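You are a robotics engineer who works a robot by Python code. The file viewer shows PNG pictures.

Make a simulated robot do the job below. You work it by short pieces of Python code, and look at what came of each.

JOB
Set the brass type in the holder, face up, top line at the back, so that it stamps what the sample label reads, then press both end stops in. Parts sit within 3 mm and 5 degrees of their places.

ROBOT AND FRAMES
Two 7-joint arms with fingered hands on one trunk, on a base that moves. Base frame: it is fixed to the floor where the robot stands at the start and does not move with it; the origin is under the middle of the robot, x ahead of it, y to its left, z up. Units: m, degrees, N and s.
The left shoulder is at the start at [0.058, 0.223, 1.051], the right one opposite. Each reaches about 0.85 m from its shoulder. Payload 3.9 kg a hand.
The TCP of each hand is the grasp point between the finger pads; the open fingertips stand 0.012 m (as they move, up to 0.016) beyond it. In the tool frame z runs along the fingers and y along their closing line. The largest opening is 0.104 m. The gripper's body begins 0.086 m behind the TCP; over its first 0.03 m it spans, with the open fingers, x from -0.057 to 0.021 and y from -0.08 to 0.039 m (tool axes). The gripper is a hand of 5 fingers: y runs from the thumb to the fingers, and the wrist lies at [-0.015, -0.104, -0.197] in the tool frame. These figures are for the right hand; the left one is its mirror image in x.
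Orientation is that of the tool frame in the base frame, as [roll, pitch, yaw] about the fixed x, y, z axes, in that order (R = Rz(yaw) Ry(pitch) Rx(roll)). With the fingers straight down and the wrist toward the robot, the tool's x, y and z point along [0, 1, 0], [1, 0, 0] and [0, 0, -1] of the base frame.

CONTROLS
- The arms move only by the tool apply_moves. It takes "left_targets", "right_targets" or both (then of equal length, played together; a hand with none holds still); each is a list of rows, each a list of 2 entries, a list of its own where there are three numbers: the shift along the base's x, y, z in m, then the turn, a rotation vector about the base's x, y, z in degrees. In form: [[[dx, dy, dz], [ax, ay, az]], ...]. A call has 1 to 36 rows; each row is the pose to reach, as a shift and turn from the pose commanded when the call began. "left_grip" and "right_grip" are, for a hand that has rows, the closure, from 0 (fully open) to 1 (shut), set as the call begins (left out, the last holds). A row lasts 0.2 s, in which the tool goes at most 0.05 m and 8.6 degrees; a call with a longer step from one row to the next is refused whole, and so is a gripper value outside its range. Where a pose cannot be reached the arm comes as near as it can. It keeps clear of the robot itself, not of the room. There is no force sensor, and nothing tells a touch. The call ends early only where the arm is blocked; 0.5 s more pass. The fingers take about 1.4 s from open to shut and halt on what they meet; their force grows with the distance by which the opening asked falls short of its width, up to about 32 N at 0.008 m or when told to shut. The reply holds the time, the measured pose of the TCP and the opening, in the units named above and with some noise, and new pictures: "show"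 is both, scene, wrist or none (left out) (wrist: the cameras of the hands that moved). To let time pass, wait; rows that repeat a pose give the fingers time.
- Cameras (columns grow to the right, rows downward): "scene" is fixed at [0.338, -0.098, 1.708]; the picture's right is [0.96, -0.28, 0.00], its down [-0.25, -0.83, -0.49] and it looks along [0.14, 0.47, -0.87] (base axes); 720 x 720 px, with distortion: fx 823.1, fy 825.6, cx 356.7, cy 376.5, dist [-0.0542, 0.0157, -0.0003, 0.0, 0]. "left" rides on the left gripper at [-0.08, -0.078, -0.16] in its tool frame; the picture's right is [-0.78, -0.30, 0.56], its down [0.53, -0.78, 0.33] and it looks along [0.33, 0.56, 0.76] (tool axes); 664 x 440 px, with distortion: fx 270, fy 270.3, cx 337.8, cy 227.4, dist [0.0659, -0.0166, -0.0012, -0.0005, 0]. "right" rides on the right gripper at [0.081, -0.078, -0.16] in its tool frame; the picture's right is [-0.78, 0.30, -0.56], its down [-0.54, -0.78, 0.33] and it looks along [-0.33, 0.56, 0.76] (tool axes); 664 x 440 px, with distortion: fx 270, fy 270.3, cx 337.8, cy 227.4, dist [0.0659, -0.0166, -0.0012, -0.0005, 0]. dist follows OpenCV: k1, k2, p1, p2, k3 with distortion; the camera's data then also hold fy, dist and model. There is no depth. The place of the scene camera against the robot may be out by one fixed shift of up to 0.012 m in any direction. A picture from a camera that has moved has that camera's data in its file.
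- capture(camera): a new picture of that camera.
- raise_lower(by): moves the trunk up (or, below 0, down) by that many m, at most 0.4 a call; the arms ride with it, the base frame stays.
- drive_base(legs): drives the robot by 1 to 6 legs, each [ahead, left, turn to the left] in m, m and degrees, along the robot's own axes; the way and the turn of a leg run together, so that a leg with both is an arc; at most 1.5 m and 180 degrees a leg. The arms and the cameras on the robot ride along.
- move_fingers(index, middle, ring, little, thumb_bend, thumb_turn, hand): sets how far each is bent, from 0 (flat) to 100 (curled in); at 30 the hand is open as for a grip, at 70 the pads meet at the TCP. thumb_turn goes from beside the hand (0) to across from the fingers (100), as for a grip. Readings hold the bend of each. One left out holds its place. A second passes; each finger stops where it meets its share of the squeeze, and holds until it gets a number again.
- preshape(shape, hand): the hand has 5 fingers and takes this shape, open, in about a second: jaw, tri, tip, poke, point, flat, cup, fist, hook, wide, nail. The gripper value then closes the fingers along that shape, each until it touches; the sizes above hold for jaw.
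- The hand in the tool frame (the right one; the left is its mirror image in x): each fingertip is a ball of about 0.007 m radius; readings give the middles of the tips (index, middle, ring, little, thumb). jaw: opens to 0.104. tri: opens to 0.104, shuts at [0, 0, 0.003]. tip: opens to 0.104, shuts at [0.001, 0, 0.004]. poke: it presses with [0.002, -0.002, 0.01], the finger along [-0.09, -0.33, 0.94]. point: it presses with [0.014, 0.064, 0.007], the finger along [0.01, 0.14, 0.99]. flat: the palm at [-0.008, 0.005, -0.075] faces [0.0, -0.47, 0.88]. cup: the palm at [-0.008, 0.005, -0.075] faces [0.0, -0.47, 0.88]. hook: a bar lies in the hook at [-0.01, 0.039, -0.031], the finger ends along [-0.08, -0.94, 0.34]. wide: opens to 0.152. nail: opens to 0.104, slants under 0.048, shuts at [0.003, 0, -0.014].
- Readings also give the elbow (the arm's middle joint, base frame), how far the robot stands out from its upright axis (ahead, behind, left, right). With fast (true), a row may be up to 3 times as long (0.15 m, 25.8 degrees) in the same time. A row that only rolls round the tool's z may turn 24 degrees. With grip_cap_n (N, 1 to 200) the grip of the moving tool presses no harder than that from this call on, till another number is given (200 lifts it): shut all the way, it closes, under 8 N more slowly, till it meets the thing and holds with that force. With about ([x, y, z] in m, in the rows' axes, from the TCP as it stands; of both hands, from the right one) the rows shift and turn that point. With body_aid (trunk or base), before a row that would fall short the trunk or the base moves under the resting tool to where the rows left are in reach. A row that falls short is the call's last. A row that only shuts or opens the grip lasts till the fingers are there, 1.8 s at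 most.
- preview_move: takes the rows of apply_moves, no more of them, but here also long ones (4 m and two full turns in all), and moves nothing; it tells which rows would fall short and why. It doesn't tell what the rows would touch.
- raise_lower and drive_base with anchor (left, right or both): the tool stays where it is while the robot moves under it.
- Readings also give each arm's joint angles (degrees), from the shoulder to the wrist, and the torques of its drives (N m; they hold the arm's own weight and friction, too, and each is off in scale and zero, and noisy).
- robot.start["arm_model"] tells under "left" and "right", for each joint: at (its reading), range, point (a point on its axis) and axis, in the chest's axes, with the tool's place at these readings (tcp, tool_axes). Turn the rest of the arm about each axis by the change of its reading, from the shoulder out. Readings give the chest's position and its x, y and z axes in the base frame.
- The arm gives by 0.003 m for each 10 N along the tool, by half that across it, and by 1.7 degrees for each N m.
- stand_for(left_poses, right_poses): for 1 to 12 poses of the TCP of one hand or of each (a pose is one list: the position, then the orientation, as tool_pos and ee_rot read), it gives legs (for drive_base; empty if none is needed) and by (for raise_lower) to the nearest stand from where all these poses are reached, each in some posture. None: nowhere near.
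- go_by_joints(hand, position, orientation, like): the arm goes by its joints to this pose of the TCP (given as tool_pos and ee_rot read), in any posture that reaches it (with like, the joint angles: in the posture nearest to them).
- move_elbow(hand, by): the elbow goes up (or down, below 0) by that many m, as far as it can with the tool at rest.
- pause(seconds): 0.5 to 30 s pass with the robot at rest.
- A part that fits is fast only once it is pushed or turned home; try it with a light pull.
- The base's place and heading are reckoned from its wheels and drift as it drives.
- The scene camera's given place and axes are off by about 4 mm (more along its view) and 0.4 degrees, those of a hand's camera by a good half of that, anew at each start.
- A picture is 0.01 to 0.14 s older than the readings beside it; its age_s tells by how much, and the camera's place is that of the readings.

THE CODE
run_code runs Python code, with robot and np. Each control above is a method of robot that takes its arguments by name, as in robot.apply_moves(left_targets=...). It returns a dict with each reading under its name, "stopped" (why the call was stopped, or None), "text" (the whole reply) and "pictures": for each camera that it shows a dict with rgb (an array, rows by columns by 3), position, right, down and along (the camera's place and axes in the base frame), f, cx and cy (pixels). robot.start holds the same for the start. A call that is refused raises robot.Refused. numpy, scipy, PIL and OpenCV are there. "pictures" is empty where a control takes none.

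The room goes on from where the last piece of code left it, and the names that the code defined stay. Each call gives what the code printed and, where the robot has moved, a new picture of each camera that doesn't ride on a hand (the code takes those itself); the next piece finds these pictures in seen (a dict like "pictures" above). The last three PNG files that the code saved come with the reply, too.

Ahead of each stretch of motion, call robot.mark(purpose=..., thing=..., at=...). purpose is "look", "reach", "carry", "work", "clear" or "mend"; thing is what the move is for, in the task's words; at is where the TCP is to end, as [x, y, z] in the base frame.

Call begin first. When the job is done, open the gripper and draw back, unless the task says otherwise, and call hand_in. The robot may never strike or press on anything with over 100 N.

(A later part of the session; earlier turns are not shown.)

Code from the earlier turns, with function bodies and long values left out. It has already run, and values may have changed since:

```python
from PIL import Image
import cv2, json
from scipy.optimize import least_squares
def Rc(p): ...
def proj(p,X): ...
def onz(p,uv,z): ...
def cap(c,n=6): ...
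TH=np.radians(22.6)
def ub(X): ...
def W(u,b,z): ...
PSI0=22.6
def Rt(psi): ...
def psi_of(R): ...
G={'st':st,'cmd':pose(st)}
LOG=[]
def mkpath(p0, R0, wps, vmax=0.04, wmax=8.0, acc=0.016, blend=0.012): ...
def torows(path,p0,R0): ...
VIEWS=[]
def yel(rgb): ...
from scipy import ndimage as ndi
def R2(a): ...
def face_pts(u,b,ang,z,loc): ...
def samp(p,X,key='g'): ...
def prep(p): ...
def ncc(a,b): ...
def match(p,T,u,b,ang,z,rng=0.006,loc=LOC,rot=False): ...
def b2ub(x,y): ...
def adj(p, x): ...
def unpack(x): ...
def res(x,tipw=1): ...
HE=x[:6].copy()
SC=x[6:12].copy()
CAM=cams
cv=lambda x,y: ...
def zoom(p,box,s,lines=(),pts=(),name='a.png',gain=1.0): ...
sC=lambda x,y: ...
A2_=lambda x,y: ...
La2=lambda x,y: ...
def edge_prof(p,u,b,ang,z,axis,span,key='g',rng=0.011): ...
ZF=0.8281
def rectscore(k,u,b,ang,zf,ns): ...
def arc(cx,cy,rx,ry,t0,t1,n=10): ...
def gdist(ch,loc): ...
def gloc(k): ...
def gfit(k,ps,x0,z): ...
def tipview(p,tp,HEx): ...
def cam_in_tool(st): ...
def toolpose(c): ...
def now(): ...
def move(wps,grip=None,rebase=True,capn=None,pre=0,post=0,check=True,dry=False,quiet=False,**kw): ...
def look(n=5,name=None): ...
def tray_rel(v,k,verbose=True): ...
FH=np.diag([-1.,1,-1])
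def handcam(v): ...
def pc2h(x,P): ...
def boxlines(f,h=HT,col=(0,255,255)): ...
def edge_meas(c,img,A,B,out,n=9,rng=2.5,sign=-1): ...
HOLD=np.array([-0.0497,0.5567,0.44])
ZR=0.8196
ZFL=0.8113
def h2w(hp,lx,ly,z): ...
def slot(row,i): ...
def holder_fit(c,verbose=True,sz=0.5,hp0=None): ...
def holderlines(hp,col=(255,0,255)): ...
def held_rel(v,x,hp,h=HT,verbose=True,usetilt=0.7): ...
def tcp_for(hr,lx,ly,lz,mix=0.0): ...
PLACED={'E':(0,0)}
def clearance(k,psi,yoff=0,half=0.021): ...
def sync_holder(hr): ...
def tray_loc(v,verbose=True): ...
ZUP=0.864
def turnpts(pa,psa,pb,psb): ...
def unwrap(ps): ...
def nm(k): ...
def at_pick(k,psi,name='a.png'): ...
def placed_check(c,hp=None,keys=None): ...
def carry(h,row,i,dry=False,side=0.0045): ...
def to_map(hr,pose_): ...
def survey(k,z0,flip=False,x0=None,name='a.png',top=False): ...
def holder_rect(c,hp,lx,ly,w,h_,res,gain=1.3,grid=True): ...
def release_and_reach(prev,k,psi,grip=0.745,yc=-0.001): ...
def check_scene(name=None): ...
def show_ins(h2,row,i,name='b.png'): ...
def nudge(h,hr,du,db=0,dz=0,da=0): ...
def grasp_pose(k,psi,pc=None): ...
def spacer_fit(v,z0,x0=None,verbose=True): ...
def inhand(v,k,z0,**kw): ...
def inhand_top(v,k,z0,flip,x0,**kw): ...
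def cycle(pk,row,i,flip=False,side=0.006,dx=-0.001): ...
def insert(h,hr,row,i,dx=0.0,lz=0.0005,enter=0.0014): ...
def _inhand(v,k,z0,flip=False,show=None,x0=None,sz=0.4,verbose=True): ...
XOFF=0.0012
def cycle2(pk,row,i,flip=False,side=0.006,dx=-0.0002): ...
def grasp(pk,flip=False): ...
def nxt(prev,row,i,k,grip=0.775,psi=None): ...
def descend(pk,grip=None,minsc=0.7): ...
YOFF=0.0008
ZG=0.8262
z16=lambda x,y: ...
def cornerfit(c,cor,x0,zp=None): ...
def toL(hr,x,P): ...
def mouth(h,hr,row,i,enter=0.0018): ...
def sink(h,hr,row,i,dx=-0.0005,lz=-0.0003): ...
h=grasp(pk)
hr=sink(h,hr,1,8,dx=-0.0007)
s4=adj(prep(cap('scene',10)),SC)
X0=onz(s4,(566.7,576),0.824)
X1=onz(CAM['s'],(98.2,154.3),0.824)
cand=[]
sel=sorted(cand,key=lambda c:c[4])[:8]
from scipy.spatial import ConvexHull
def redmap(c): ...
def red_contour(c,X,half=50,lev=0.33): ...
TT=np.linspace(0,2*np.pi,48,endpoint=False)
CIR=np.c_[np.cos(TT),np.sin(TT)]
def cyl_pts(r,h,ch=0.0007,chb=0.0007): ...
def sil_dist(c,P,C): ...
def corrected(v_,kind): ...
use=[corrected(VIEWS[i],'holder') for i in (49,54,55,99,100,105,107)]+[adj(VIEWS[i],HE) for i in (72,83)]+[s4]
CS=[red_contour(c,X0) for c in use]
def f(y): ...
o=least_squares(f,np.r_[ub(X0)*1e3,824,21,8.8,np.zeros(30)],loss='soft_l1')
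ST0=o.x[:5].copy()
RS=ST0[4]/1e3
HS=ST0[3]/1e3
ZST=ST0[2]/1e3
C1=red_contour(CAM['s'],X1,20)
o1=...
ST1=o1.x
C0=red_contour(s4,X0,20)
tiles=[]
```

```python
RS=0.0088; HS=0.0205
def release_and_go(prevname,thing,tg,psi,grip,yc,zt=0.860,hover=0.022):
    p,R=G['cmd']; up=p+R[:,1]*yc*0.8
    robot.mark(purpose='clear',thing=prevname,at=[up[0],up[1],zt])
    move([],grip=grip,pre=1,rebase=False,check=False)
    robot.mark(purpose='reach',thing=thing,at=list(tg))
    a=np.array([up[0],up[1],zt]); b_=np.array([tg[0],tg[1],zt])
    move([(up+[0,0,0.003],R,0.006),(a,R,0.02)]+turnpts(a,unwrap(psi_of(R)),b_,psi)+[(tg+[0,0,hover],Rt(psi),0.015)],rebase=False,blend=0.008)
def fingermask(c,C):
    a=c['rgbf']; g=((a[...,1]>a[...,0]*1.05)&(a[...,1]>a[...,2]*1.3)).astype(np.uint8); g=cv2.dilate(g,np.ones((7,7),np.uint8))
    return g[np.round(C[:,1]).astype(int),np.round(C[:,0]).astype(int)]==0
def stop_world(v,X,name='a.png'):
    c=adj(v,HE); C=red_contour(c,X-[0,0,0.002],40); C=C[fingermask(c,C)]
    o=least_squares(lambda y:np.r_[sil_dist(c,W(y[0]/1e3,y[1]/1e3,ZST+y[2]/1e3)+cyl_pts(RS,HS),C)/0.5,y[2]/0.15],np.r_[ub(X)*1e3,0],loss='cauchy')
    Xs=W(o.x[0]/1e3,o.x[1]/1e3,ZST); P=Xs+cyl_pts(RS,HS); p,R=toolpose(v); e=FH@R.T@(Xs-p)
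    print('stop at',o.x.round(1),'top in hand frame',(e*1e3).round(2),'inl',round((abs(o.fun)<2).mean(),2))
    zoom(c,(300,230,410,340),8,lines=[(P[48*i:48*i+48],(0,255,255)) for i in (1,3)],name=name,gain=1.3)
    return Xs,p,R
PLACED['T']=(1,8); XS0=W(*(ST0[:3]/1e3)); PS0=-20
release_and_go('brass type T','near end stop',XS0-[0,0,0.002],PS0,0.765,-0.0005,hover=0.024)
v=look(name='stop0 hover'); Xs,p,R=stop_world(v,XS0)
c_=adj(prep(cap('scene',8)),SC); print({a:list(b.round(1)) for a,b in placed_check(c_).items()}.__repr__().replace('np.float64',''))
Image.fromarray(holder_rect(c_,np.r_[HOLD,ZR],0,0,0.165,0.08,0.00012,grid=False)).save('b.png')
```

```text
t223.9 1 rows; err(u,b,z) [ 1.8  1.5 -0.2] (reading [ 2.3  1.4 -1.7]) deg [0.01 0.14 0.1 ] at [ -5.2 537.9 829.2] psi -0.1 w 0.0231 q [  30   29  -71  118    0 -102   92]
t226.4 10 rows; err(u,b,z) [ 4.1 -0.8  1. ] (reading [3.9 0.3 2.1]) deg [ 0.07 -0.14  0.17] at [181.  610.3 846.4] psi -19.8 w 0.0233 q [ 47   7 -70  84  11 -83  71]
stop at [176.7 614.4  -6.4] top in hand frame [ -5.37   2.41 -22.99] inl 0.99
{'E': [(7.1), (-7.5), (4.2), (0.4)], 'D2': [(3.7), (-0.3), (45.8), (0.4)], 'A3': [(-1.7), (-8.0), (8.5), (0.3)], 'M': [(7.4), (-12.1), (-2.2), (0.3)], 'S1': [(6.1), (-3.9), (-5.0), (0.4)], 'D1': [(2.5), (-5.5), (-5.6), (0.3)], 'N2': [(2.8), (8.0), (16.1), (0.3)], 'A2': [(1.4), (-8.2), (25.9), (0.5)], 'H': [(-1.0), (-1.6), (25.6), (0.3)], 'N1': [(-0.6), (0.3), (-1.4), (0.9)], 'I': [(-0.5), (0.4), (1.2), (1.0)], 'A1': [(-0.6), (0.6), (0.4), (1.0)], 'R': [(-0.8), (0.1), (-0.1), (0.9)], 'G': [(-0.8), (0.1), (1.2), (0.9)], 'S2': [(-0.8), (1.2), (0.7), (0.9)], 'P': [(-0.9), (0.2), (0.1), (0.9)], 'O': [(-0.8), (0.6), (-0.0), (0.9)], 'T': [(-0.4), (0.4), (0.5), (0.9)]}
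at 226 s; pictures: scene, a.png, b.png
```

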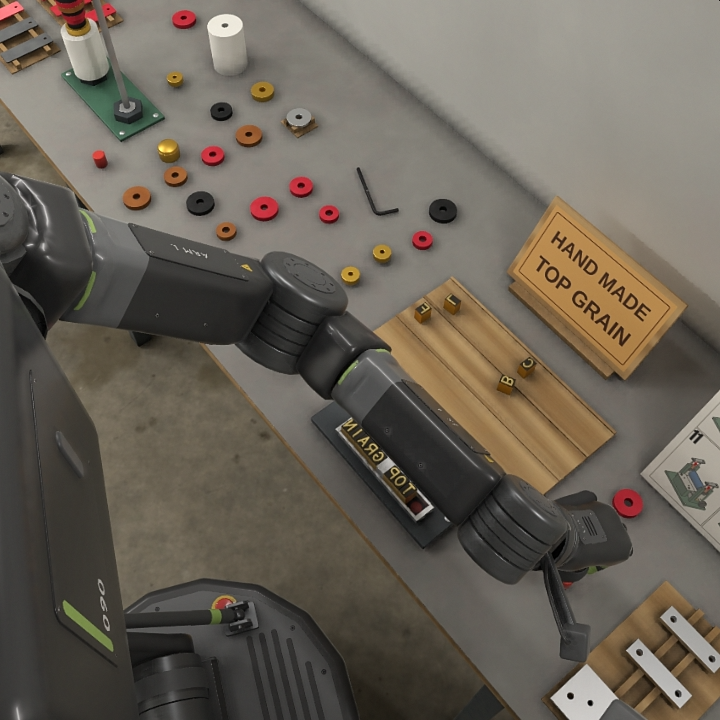

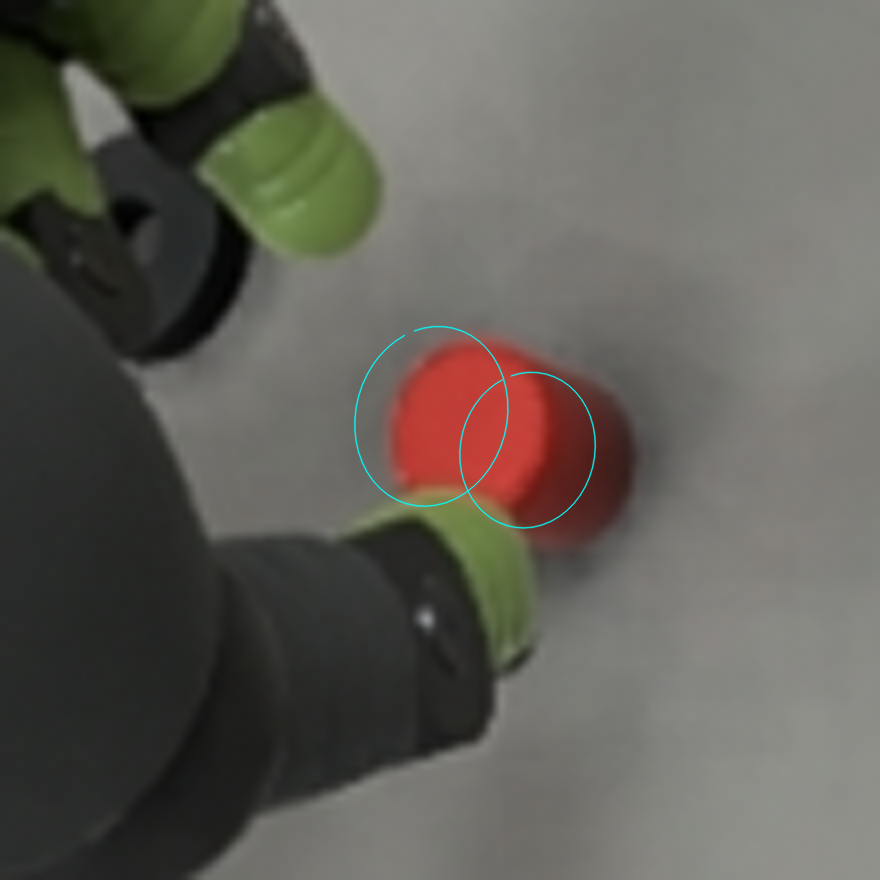

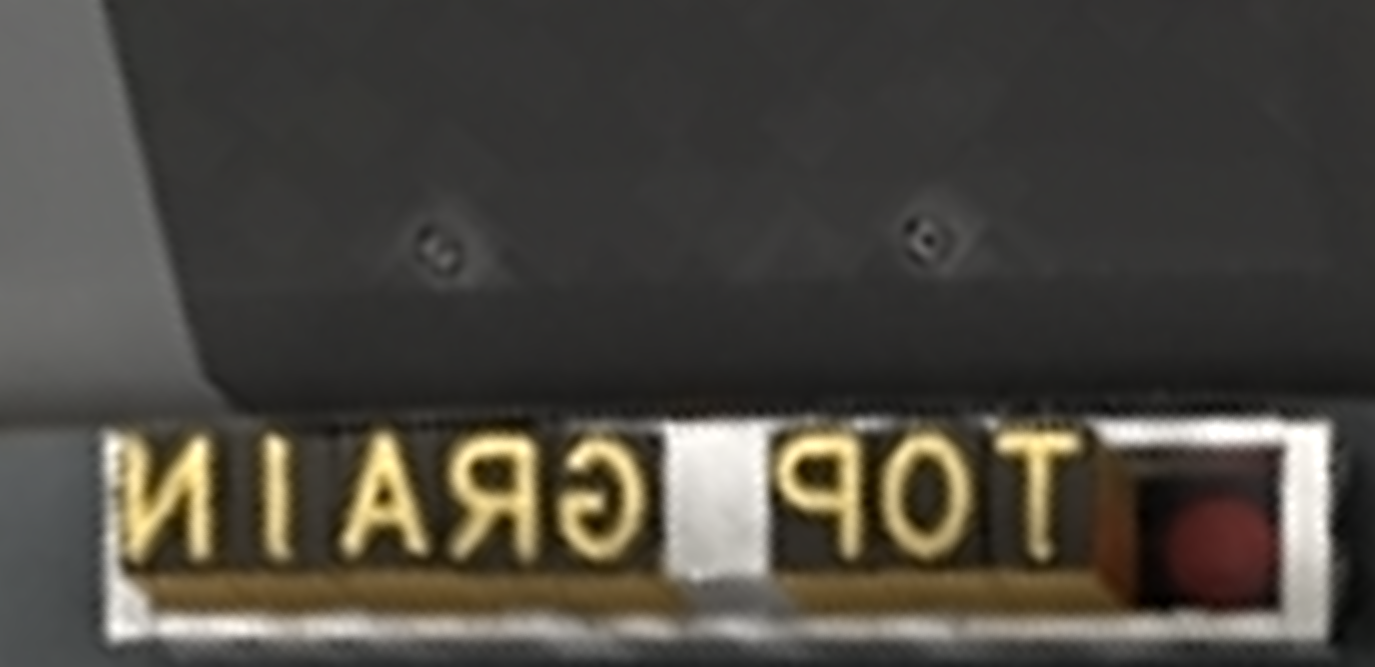

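```python
import inspect
print(list(VIEWS.keys())[-8:] if isinstance(VIEWS,dict) else len(VIEWS))
print(XS0,ST0,ST1,PS0,ZST,RS,HS,HE,SC,FH,PSI0,TH)
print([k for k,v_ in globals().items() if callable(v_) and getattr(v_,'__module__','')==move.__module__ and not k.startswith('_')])
print(G.keys())
c=adj(prep(cap('scene',4)),SC); Image.fromarray(cv2.resize(c['rgb'],None,fx=1.5,fy=1.5,interpolation=cv2.INTER_CUBIC)).save('s.png')
v=look(name='stop0b'); Image.fromarray(cv2.resize(v['rgb'],None,fx=2,fy=2,interpolation=cv2.INTER_CUBIC)).save('l.png')
```

```text
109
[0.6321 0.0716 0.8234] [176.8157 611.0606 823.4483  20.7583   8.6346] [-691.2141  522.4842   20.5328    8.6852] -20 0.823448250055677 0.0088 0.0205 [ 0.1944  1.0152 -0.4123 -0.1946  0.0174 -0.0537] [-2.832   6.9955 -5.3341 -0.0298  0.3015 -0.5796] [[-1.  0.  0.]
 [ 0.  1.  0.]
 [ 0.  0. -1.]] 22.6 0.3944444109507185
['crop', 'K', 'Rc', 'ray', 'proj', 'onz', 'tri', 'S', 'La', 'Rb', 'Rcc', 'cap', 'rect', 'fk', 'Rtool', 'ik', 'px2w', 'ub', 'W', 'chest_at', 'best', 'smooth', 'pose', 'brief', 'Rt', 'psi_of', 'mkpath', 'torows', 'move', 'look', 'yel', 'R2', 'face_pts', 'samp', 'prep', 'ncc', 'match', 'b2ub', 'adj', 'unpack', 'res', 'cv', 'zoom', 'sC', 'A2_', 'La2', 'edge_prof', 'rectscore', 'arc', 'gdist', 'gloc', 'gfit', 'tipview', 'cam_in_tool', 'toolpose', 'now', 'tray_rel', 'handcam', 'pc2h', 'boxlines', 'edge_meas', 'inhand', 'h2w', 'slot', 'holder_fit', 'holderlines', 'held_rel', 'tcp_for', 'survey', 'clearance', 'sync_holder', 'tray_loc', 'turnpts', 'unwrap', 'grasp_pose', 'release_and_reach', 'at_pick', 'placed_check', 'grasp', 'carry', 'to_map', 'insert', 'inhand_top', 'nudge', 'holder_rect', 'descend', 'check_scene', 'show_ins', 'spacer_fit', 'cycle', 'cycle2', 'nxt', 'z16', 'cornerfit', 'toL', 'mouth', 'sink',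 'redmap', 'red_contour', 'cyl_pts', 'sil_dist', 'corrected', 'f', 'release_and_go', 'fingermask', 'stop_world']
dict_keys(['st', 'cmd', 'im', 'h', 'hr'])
at 226 s; pictures: s.png, l.png
```

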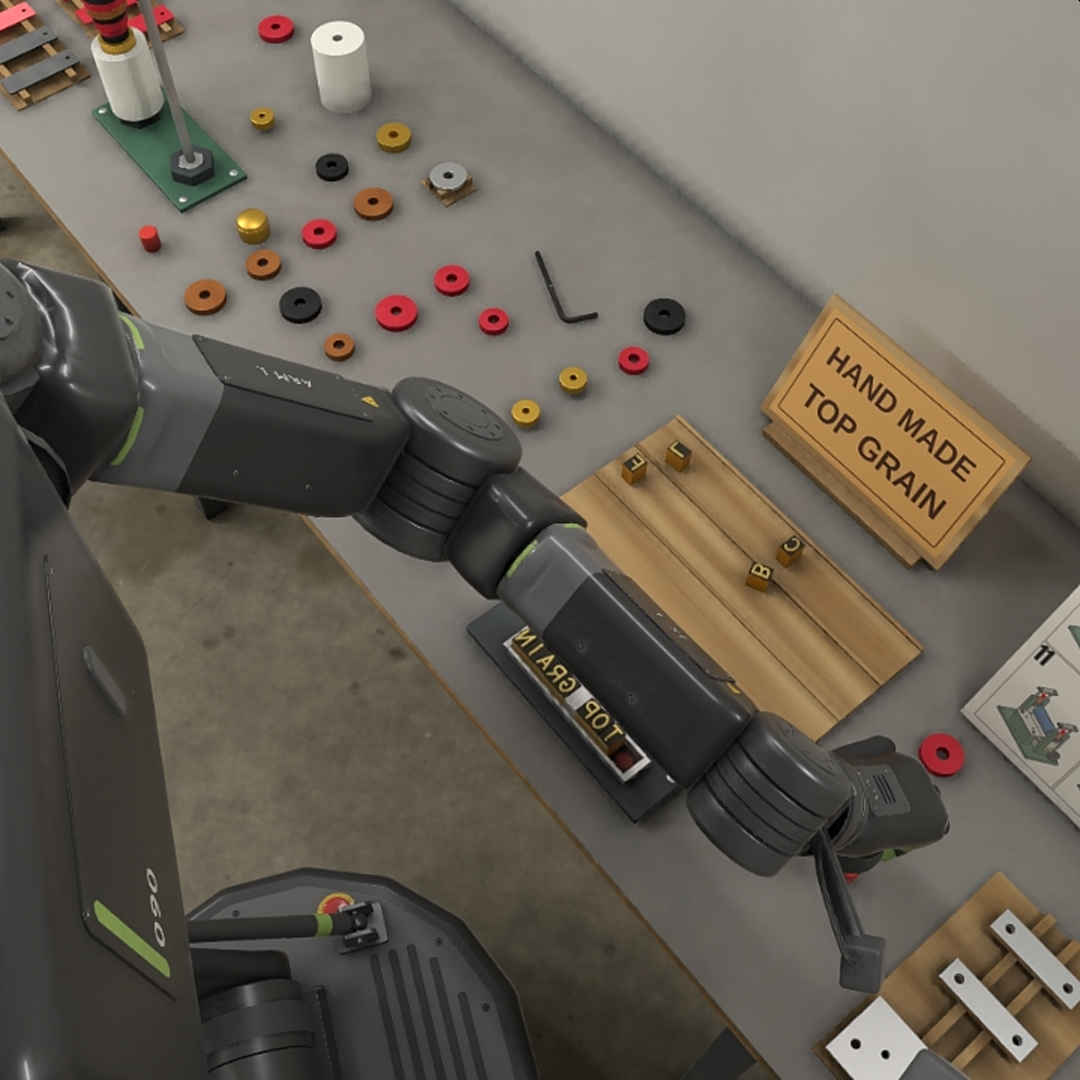

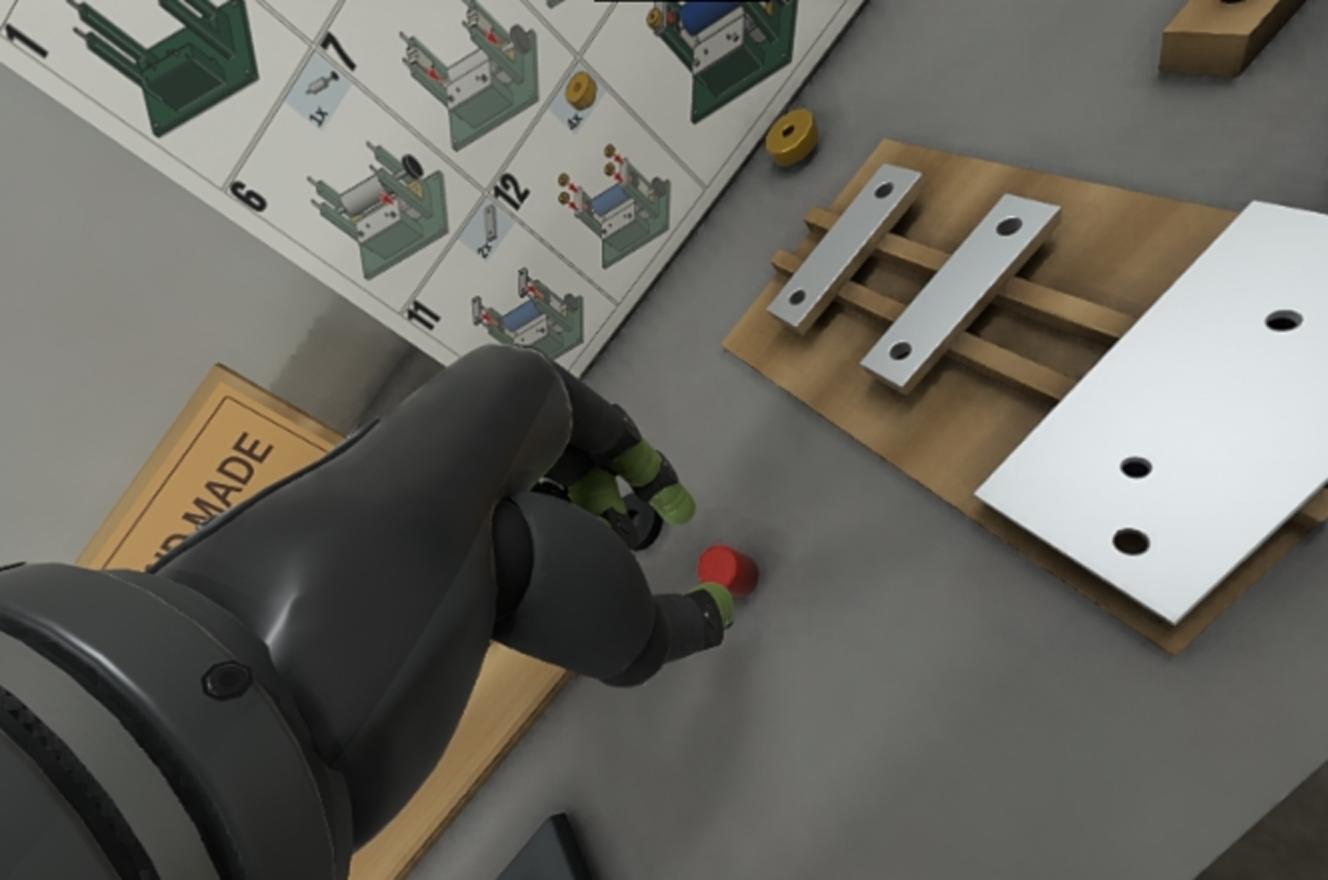

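```python
def stop_world(v,X,name='a.png',dz=0.0):
    c=adj(v,HE); C=red_contour(c,X-[0,0,0.002],40); C=C[fingermask(c,C)]
    f=lambda y:sil_dist(c,W(y[0]/1e3,y[1]/1e3,ZST+dz)+cyl_pts(RS,HS),C)/0.5
    best_=None
    for du in (-4,0,4):
        for db in (-4,0,4):
            o=least_squares(f,ub(X)*1e3+[du,db],loss='cauchy')
            if best_ is None or o.cost<best_.cost: best_=o
    o=best_
    Xs=W(o.x[0]/1e3,o.x[1]/1e3,ZST+dz); P=Xs+cyl_pts(RS,HS); p,R=toolpose(v); e=FH@R.T@(Xs-p)
    print('stop at',o.x.round(1),'top in hand frame',(e*1e3).round(2),'inl',round((abs(o.fun)<2).mean(),2),'cost',round(o.cost,1))
    uv=proj(c,Xs).astype(int)
    zoom(c,(uv[0]-55,uv[1]-55,uv[0]+55,uv[1]+55),8,lines=[(P[48*i:48*i+48],(0,255,255)) for i in (1,3)],name=name,gain=1.3)
    return Xs,p,R
Xs,p,R=stop_world(v,XS0)
print(np.r_[ub(p),p[2]]*1e3,psi_of(R))
```

```text
stop at [178.2 611.1] top in hand frame [ -2.82  -0.25 -22.98] inl 1.0 cost 30.8
[180.9521 610.2677 846.4262] -19.829395900235625
at 226 s; pictures: a.png
```

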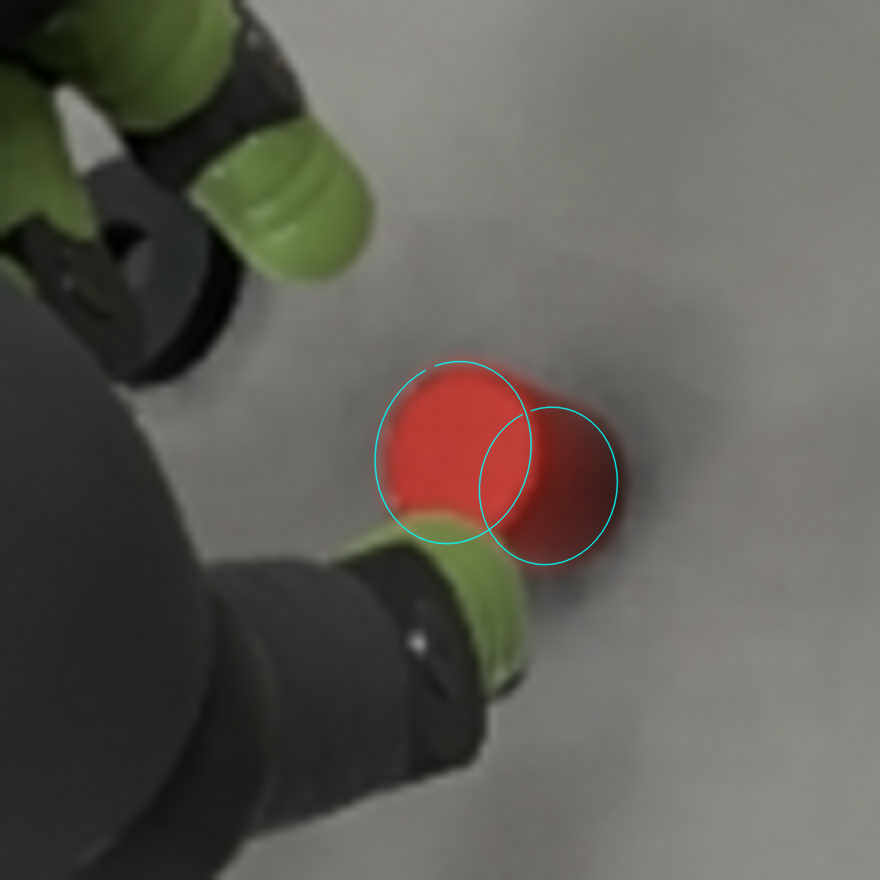

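```python
print(YOFF,XOFF,ZG,ZF,ZUP)
c=adj(v,HE); C=red_contour(c,Xs-[0,0,0.002],40); ok=fingermask(c,C)
box=(335,255,395,315); s=14
im=zoom(c,box,s,name=None,gain=1.3)
for q,k_ in zip(C,ok): cv2.circle(im,tuple(int(a) for a in ((q+.5-box[:2])*s)),2,(255,255,0) if k_ else (0,0,255),-1)
m=redmap(c)[box[1]:box[3],box[0]:box[2]]
im2=cv2.resize(np.clip(m*255,0,255).astype(np.uint8),None,fx=s,fy=s,interpolation=cv2.INTER_NEAREST)
Image.fromarray(np.hstack([im,np.dstack([im2]*3)])).save('a.png')
print(c['rgbf'][284,344:384].round().astype(int).T)
```

```text
0.0008 0.0012 0.8262 0.8281 0.864
[[ 79  76  76  82 101 115 134 140 142 143 144 143 143 143 144 145 145 146 148 148 148 148 145 132 104  87  80  75  70  66  61  57  52  47  44  59
   63  65  68  71]
 [ 78  76  75  74  69  49  46  45  45  45  46  46  45  46  46  47  47  47  49  49  49  49  48  42  26  24  26  26  26  26  26  26  27  28  32  53
   60  64  67  70]
 [ 75  73  71  70  65  44  41  39  40  40  41  40  40  41  41  42  42  42  43  43  43  44  43  36  21  20  22  22  23  23  23  24  25  26  30  51
   58  61  65  68]]
at 226 s; pictures: a.png
```

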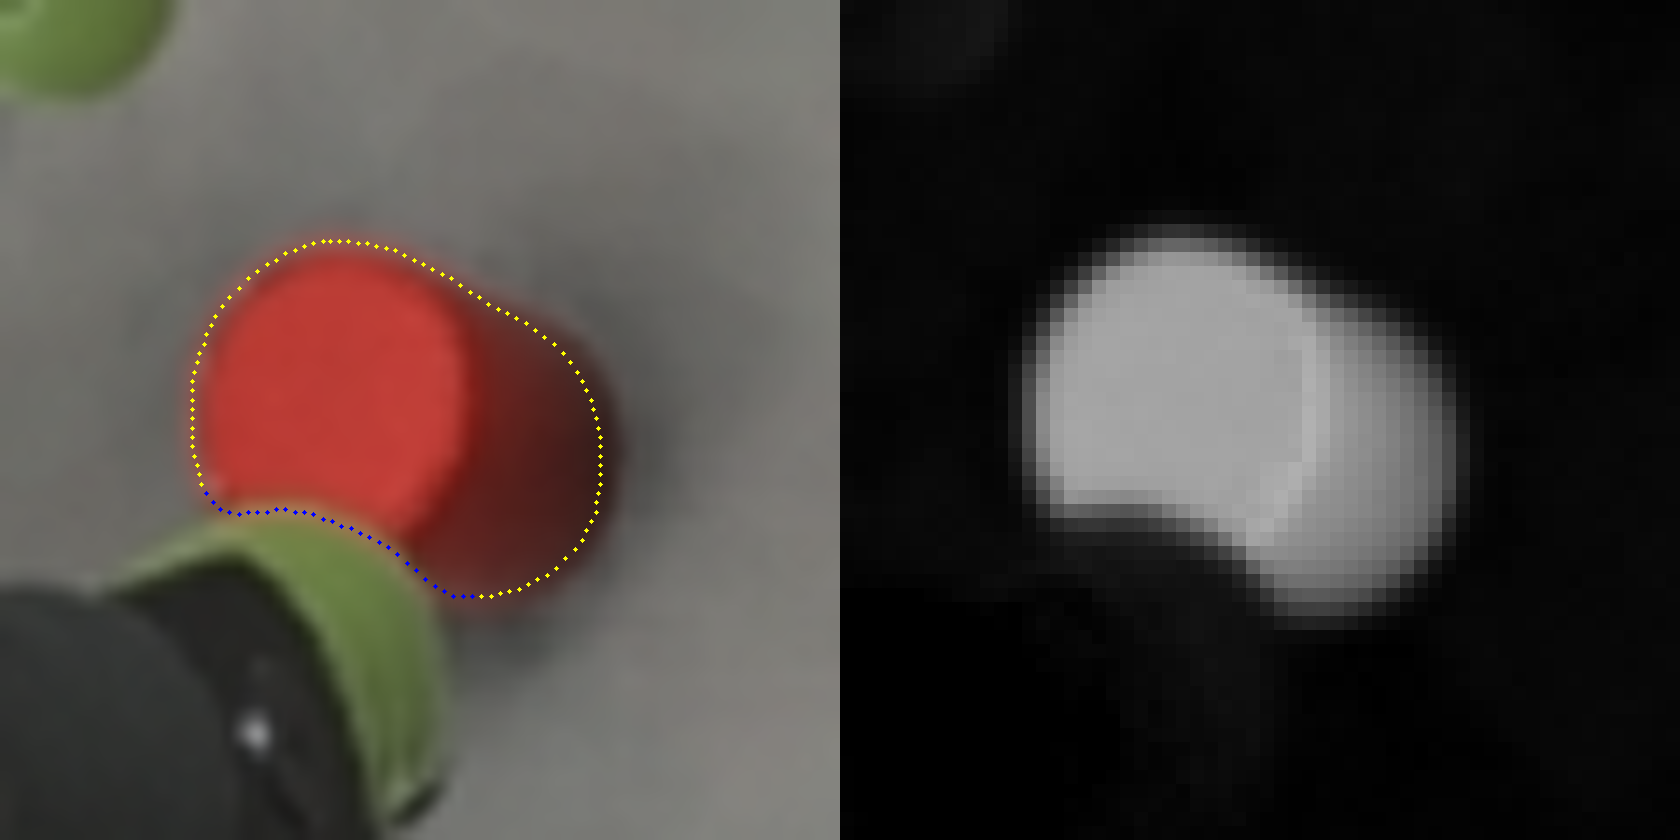

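```python
def cyl_edges(c,P,rng=2.0):
    # P: 4 rings x 48 (top face, top shoulder, bottom shoulder, bottom face)
    uv=proj(c,P); H=ConvexHull(uv); V=uv[H.vertices]; V=np.vstack([V,V[:1]])
    L=np.r_[0,np.cumsum(np.linalg.norm(np.diff(V,axis=0),axis=1))]; s=np.arange(0,L[-1],1.0)
    Q=np.c_[np.interp(s,L,V[:,0]),np.interp(s,L,V[:,1])]; T=np.roll(Q,-1,0)-np.roll(Q,1,0); N=np.c_[T[:,1],-T[:,0]]; N/=np.linalg.norm(N,axis=1)[:,None]
    if ((Q-Q.mean(0))*N).sum()<0: N=-N
    t=np.arange(-rng-2,rng+2.01,0.1); a=c['rgbf']; rm=redmap(c)
    sm=lambda im,Q,N:ndi.map_coordinates(im,[(Q[:,None,1]+t*N[:,None,1]),(Q[:,None,0]+t*N[:,None,0])],order=3,mode='nearest',prefilter=True)
    x0,y0=np.maximum(Q.min(0).astype(int)-12,0); x1,y1=Q.max(0).astype(int)+12; o_=np.array([x0,y0]); A=a[y0:y1,x0:x1]
    g=sm(A[...,1]*0.7+A[...,2]*0.3,Q-o_,N); r=sm(rm[y0:y1,x0:x1],Q-o_,N); d=np.gradient(g,axis=1)*10; out=[]; m=abs(t)<=rng; i0=np.argmax(m)
    fm=fingermask(c,Q)
    for i in range(len(Q)):
        j=i0+d[i][m].argmax()
        if not fm[i] or d[i,j]<7 or j in(i0,i0+m.sum()-1) or r[i,j-18]<0.25 or r[i,j+18]>0.22: continue
        out.append(Q[i]+t[j]*N[i])
    top=(uv[:48]+uv[48:96])/2; inner=(top@H.equations[:,:2].T+H.equations[:,2]).max(1)<-2.5
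    T=np.roll(top,-1,0)-np.roll(top,1,0); N=np.c_[T[:,1],-T[:,0]]; N/=np.linalg.norm(N,axis=1)[:,None]
    if ((top-top.mean(0))*N).sum()<0: N=-N
    g=sm(A@[.3,.59,.11],top-o_,N); d=-np.gradient(g,axis=1)*10; inn=[]; fm=fingermask(c,top); r=sm(rm[y0:y1,x0:x1],top-o_,N)
    for i in np.where(inner&fm)[0]:
        j=i0+d[i][m].argmax()
        if d[i,j]<5 or j in(i0,i0+m.sum()-1) or min(r[i,j-15],r[i,j+15])<0.3: continue
        inn.append(top[i]+t[j]*N[i])
    return np.array(out).reshape(-1,2),np.array(inn).reshape(-1,2)
def cyl_fit(c,model,y0,prior,name='a.png',it=(3,2,1.5),s=12):
    y=np.array(y0,float)
    for rng in it:
        E,I=cyl_edges(c,model(y),rng)
        def f(y):
            P=model(y); return np.r_[sil_dist(c,P,E)/0.3,(sil_dist(c,(P[:48]+P[48:96])/2,I)/0.3 if len(I) else []),prior(y)]
        n=len(E)+len(I)
        w_=np.ones(n+len(prior(y)))
        for k_ in range(4):
            o=least_squares(lambda y:f(y)*w_,y); y=o.x; r=f(y); w_[:n]=1/np.sqrt(1+r[:n]**2/2)
    P=model(y); uv=proj(c,P).mean(0).astype(int); box=(uv[0]-34,uv[1]-34,uv[0]+34,uv[1]+34)
    im=zoom(c,box,s,lines=[(np.vstack([P[48*i:48*i+48],P[48*i]]),(0,255,255)) for i in (1,2)],name=None,gain=1.4)
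    for q in np.vstack([E,I]): cv2.circle(im,tuple(int(a) for a in ((q+.5-box[:2])*s)),2,(255,255,0),-1)
    if name: Image.fromarray(im).save(name)
    print('  cyl fit',y.round(2),'n',len(E),len(I),'rms px',round(np.sqrt(np.mean(r[:n]**2))*.3,2))
    return y
c=adj(v,HE)
y=cyl_fit(c,lambda y:W(y[0]/1e3,y[1]/1e3,ZST)+cyl_pts(y[2]/1e3,y[3]/1e3),[178.2,611.1,8.8,20.5],lambda y:np.r_[(y[2]-9)/1,(y[3]-20)/2])
```

```text
cyl fit [178.66 609.92   8.91  19.62] n 64 11 rms px 0.15
at 226 s; pictures: a.png
```

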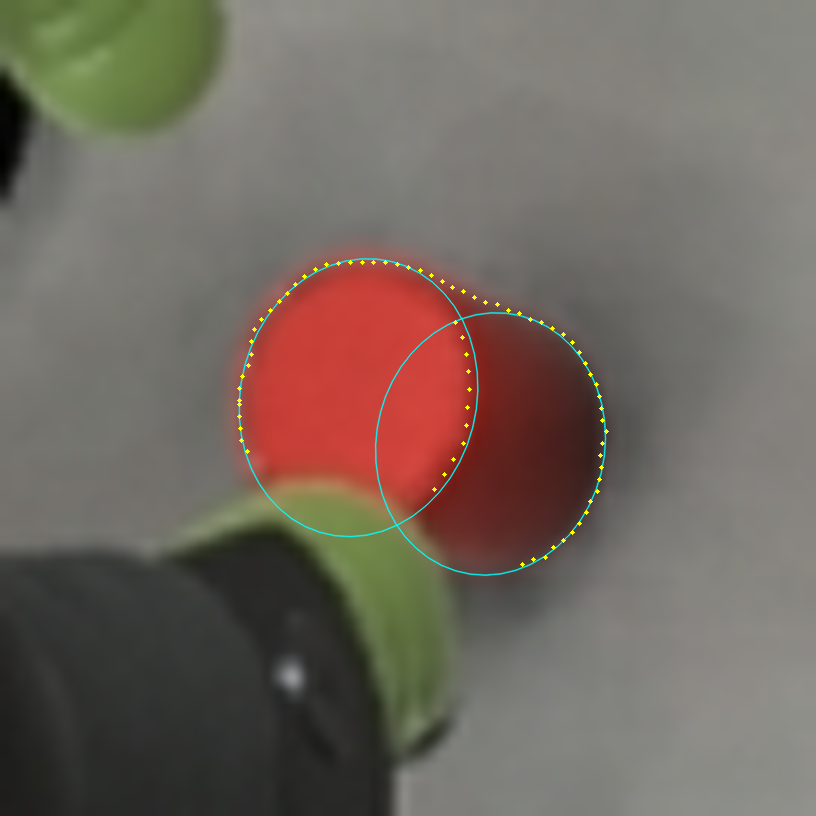

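```python
H_=[(l['st']['left_width'],l['st']['left_fingertips'][0],l['st']['left_fingertips'][4]) for l in LOG if 'left_fingertips' in l['st']]
w_=np.array([h_[0] for h_ in H_]); I_=np.array([h_[1] for h_ in H_]); T_=np.array([h_[2] for h_ in H_])
for lo,hi in ((0.0,0.02),(0.02,0.028),(0.028,0.04)):
    m=(w_>lo)&(w_<=hi); print(m.sum(),w_[m].mean().round(4),(I_[m].mean(0)*1e3).round(1),(I_[m].std(0)*1e3).round(1),(T_[m].mean(0)*1e3).round(1),(T_[m].std(0)*1e3).round(1))
print(G['st']['left_fingertips'],G['st']['left_width'])
```

```text
65 0.0133 [-0.9 12.9  4.1] [0.6 1.  0.5] [ -0.2 -15.1   3. ] [0.7 1.1 0.4]
56 0.0239 [ 0.  19.4  4. ] [0.6 1.  0.4] [ -0.1 -20.2   3. ] [0.4 1.2 0.3]
4 0.0288 [-0.7 19.5  3.8] [0.5 0.1 0. ] [  0.3 -21.7   3.2] [0.  0.6 0.2]
[[0.001, 0.0189, 0.0038], [0.0086, -0.0038, -0.0482], [0.0254, -0.0073, -0.0558], [0.0355, -0.0095, -0.0616], [0.0001, -0.021, 0.0023]] 0.0233
at 226 s; pictures: none, as the robot has not moved
```

```python
RS,HS,ZST=0.0089,0.0198,0.8232
def stop_world(v,X,name='a.png'):
    c=adj(v,HE); C=red_contour(c,X-[0,0,0.002],40); C=C[fingermask(c,C)]
    f=lambda y:sil_dist(c,W(y[0]/1e3,y[1]/1e3,ZST)+cyl_pts(RS,HS),C)/0.5
    o=min((least_squares(f,ub(X)*1e3+[du,db],loss='cauchy') for du in (-4,0,4) for db in (-4,0,4)),key=lambda o:o.cost)
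    y=cyl_fit(c,lambda y:W(y[0]/1e3,y[1]/1e3,ZST+y[2]/1e3)+cyl_pts(RS,HS),np.r_[o.x,0],lambda y:np.r_[y[2]/0.25],name=name)
    Xs=W(y[0]/1e3,y[1]/1e3,ZST+y[2]/1e3); p,R=toolpose(v); e=FH@R.T@(Xs-p)
    print('  stop top in hand frame',(e*1e3).round(2)); return Xs,p,R
def stop_grasp(Xs,psi):
    R=Rt(psi); return np.r_[Xs[:2],0.8214]+R[:,1]*0.0008+R[:,0]*0.0004,R
Xs,p,R=stop_world(v,XS0); G['cmd']=(p,R)
tg,Rg=stop_grasp(Xs,PS0)
robot.mark(purpose='reach',thing='near end stop',at=list(tg))
move([(tg+[0,0,0.014],Rg,0.008),(tg+[0,0,0.0002],Rg,0.007)],rebase=False,blend=0.003)
v=look(name='stop0 open'); Xs,p,R=stop_world(v,Xs)
zoom(adj(v,HE),(280,200,440,360),5,name='b.png',gain=1.3);
```

```text
cyl fit [178.59 610.1   -0.03] n 64 11 rms px 0.17
  stop top in hand frame [ -2.14  -1.02 -23.26]
t227.8 4 rows; err(u,b,z) [-1.3 -0.5 -1.3] (reading [-1.2  1.  -0.3]) deg [-0.36  0.15 -0.41] at [177.2 610.5 820.3] psi -20.4 w 0.0233 q [ 46   7 -72  81  10 -78  72]
  cyl fit [178.07 610.55  -0.11] n 70 14 rms px 0.48
  stop top in hand frame [0.8  0.31 2.77]
at 228 s; pictures: scene, a.png, b.png
```

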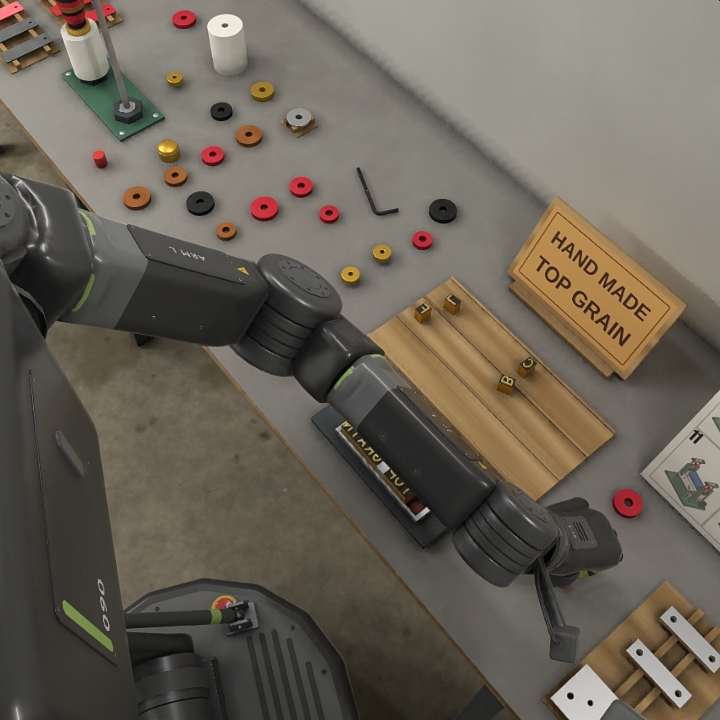

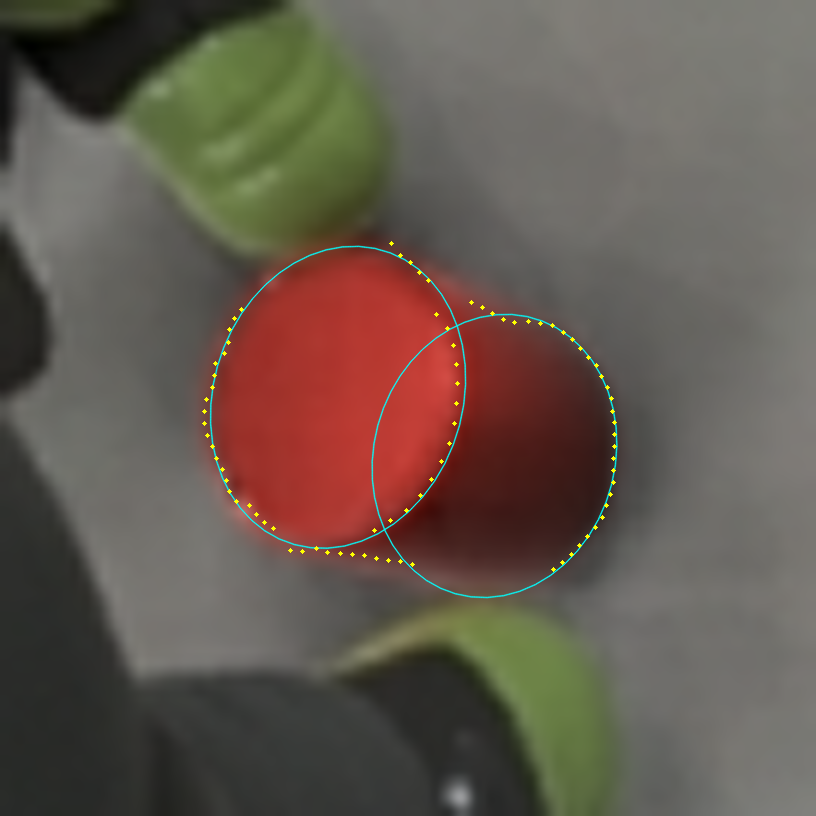

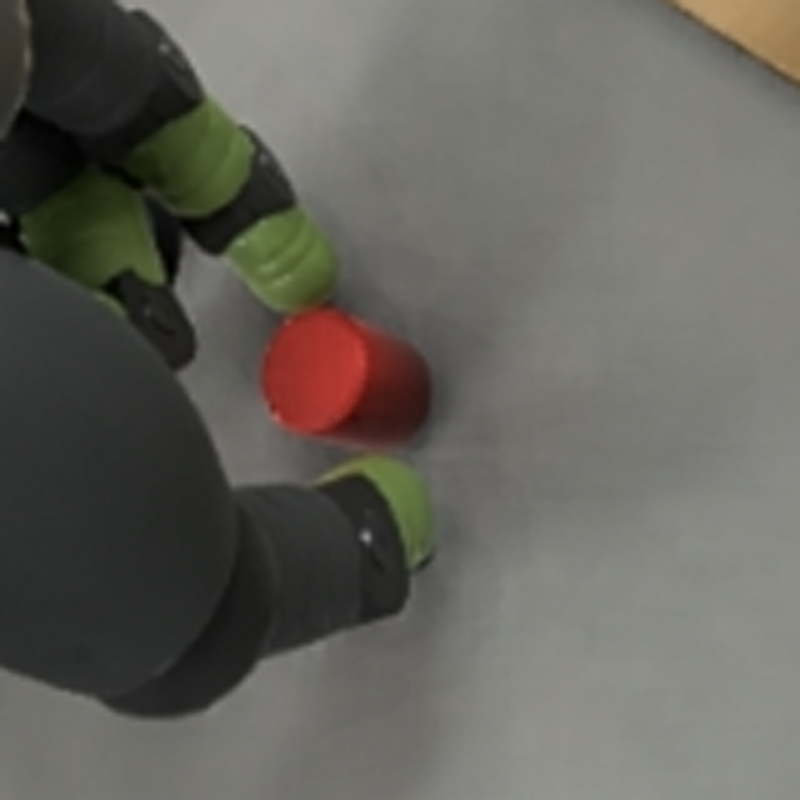

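```python
G['cmd']=(p,R); z0=(Xs[2]-p[2])*1e3
move([],grip=1.0,capn=7,pre=1,rebase=False,check=False)
def stop_inhand(v,x0,name='a.png',sz=0.2,st=3.0):
    c=handcam(v); x0=np.array(x0,float)
    y=cyl_fit(c,lambda y:pc2h(np.r_[y,0],cyl_pts(RS,HS)),x0[:5],lambda y:np.r_[(y[2]-x0[2])/sz,(y[3:5]-x0[3:5])/st],name=name)
    return np.r_[y,0]
v=look(name='stop0 held'); xs=stop_inhand(v,[0.6,-0.8,z0,0,0]); print(G['st']['left_fingertips'])
zoom(adj(v,HE),(280,200,440,360),5,name='b.png',gain=1.3);
```

```text
t229.1 1 rows; err(u,b,z) [-0.2  0.  -0.1] (reading [-0.   1.5  0.9]) deg [0.02 0.01 0.01] at [177.  610.6 820.2] psi -20.4 w 0.0136 q [ 46   7 -72  81  10 -78  72]
  cyl fit [ 0.5   0.78  2.81 -3.13  0.29] n 54 9 rms px 0.41
[[0.0003, 0.0139, 0.0046], [0.0083, -0.004, -0.053], [0.025, -0.0071, -0.0603], [0.0363, -0.0068, -0.0671], [-0.0002, -0.0139, 0.0027]]
at 229 s; pictures: scene, a.png, b.png
```

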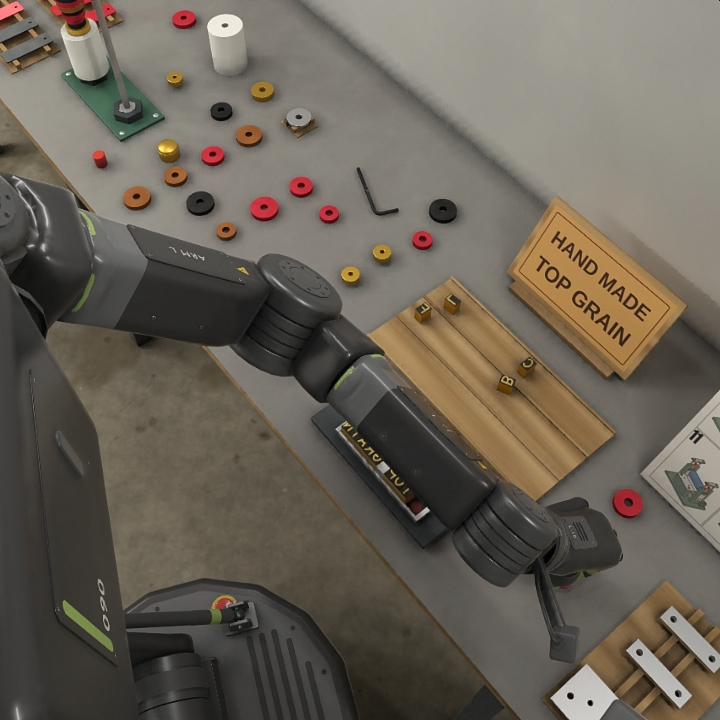

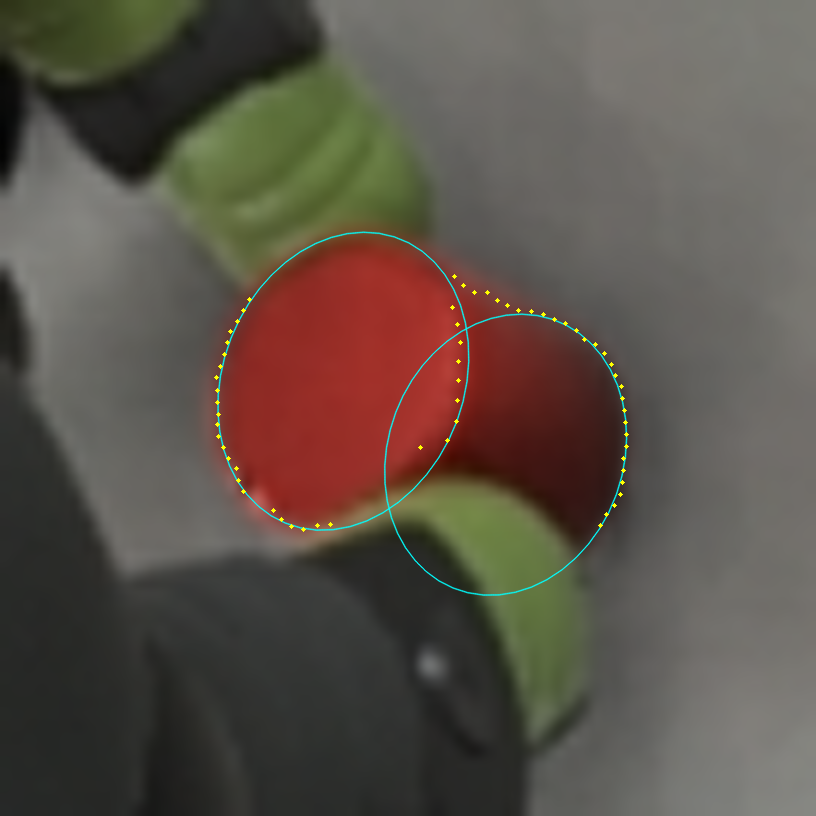

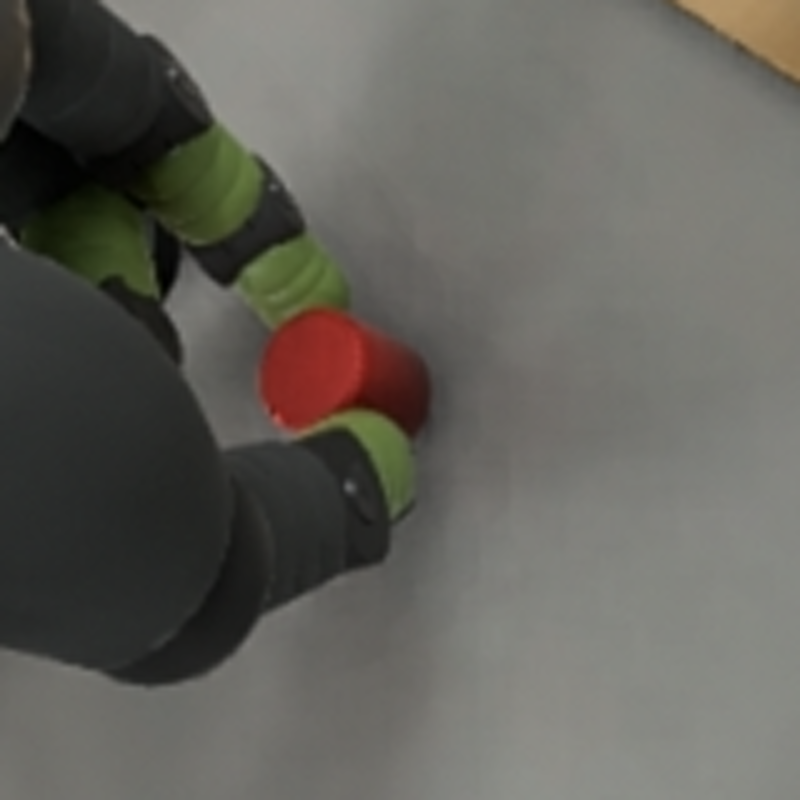

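```python
LXS=0.0589
def stop_carry(xs,ly,via=(),side=0.0045,dry=False,zt=0.858,thing='end stop'):
    p,R=G['cmd']; ps=HOLD[2]; Rg=Rt(ps)
    tg=h2w(HOLD,LXS+side,ly,ZR+0.0055+HS-xs[2]/1e3); tg[:2]-=(Rg@FH@(xs[:3]/1e3))[:2]
    a=np.array([p[0],p[1],zt]); b_=np.array([tg[0],tg[1],max(zt,0.858)])
    robot.mark(purpose='carry',thing=thing,at=list(tg-[0,0,0.013]))
    move([(a,R,0.02)]+list(via)+[(b_,Rg),(tg,Rg,0.01)],rebase=False,blend=0.008,dry=dry)
def stop_survey(xs,name='a.png',sz=0.2,wide='b.png'):
    v=look(name='stop'); c=adj(v,HE); hp=holder_fit(c); x_=stop_inhand(v,xs,name=name,sz=sz)
    p,R=toolpose(v); top=p+R@FH@pc2h(x_,[0,0,0]); bot=p+R@FH@pc2h(x_,[0,0,-HS])
    L=lambda X:np.r_[(ub(X)-hp[:2])@R2(hp[2]),X[2]-(hp[3]-ZR)-ZFL]
    print('  in holder: top',(L(top)*1e3).round(2),'bottom',(L(bot)*1e3).round(2))
    hr=dict(p=p,R=R,top=top,bot=bot,Lt=L(top),Lb=L(bot),ang=0.0,hp=hp,x=x_,c=c,v=v)
    if wide: zoom(c,(270,180,450,380),5,name=wide,gain=1.4)
    return hr
stop_carry(xs,0.020,thing='near end stop')
hr=stop_survey(xs); sync_holder(hr)
```

```text
t231.6 10 rows; err(u,b,z) [-0.4  0.9  2.7] (reading [0.  1.5 3. ]) deg [0.09 0.07 0.44] at [ 12.6 577.3 844.7] psi 0.9 w 0.013 q [  35   27  -68  113    5 -101   88]
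holder d(u,b,ang,z) [ 0.4  -0.73  0.03  1.25] n rail/end 79 23 rms 0.19
  cyl fit [ 1.06  0.66  2.82 -4.03 -0.36] n 30 9 rms px 0.4
  in holder: top [63.15 21.44 35.02] bottom [63.25 20.04 15.27]
at 232 s; pictures: scene, a.png, b.png
```

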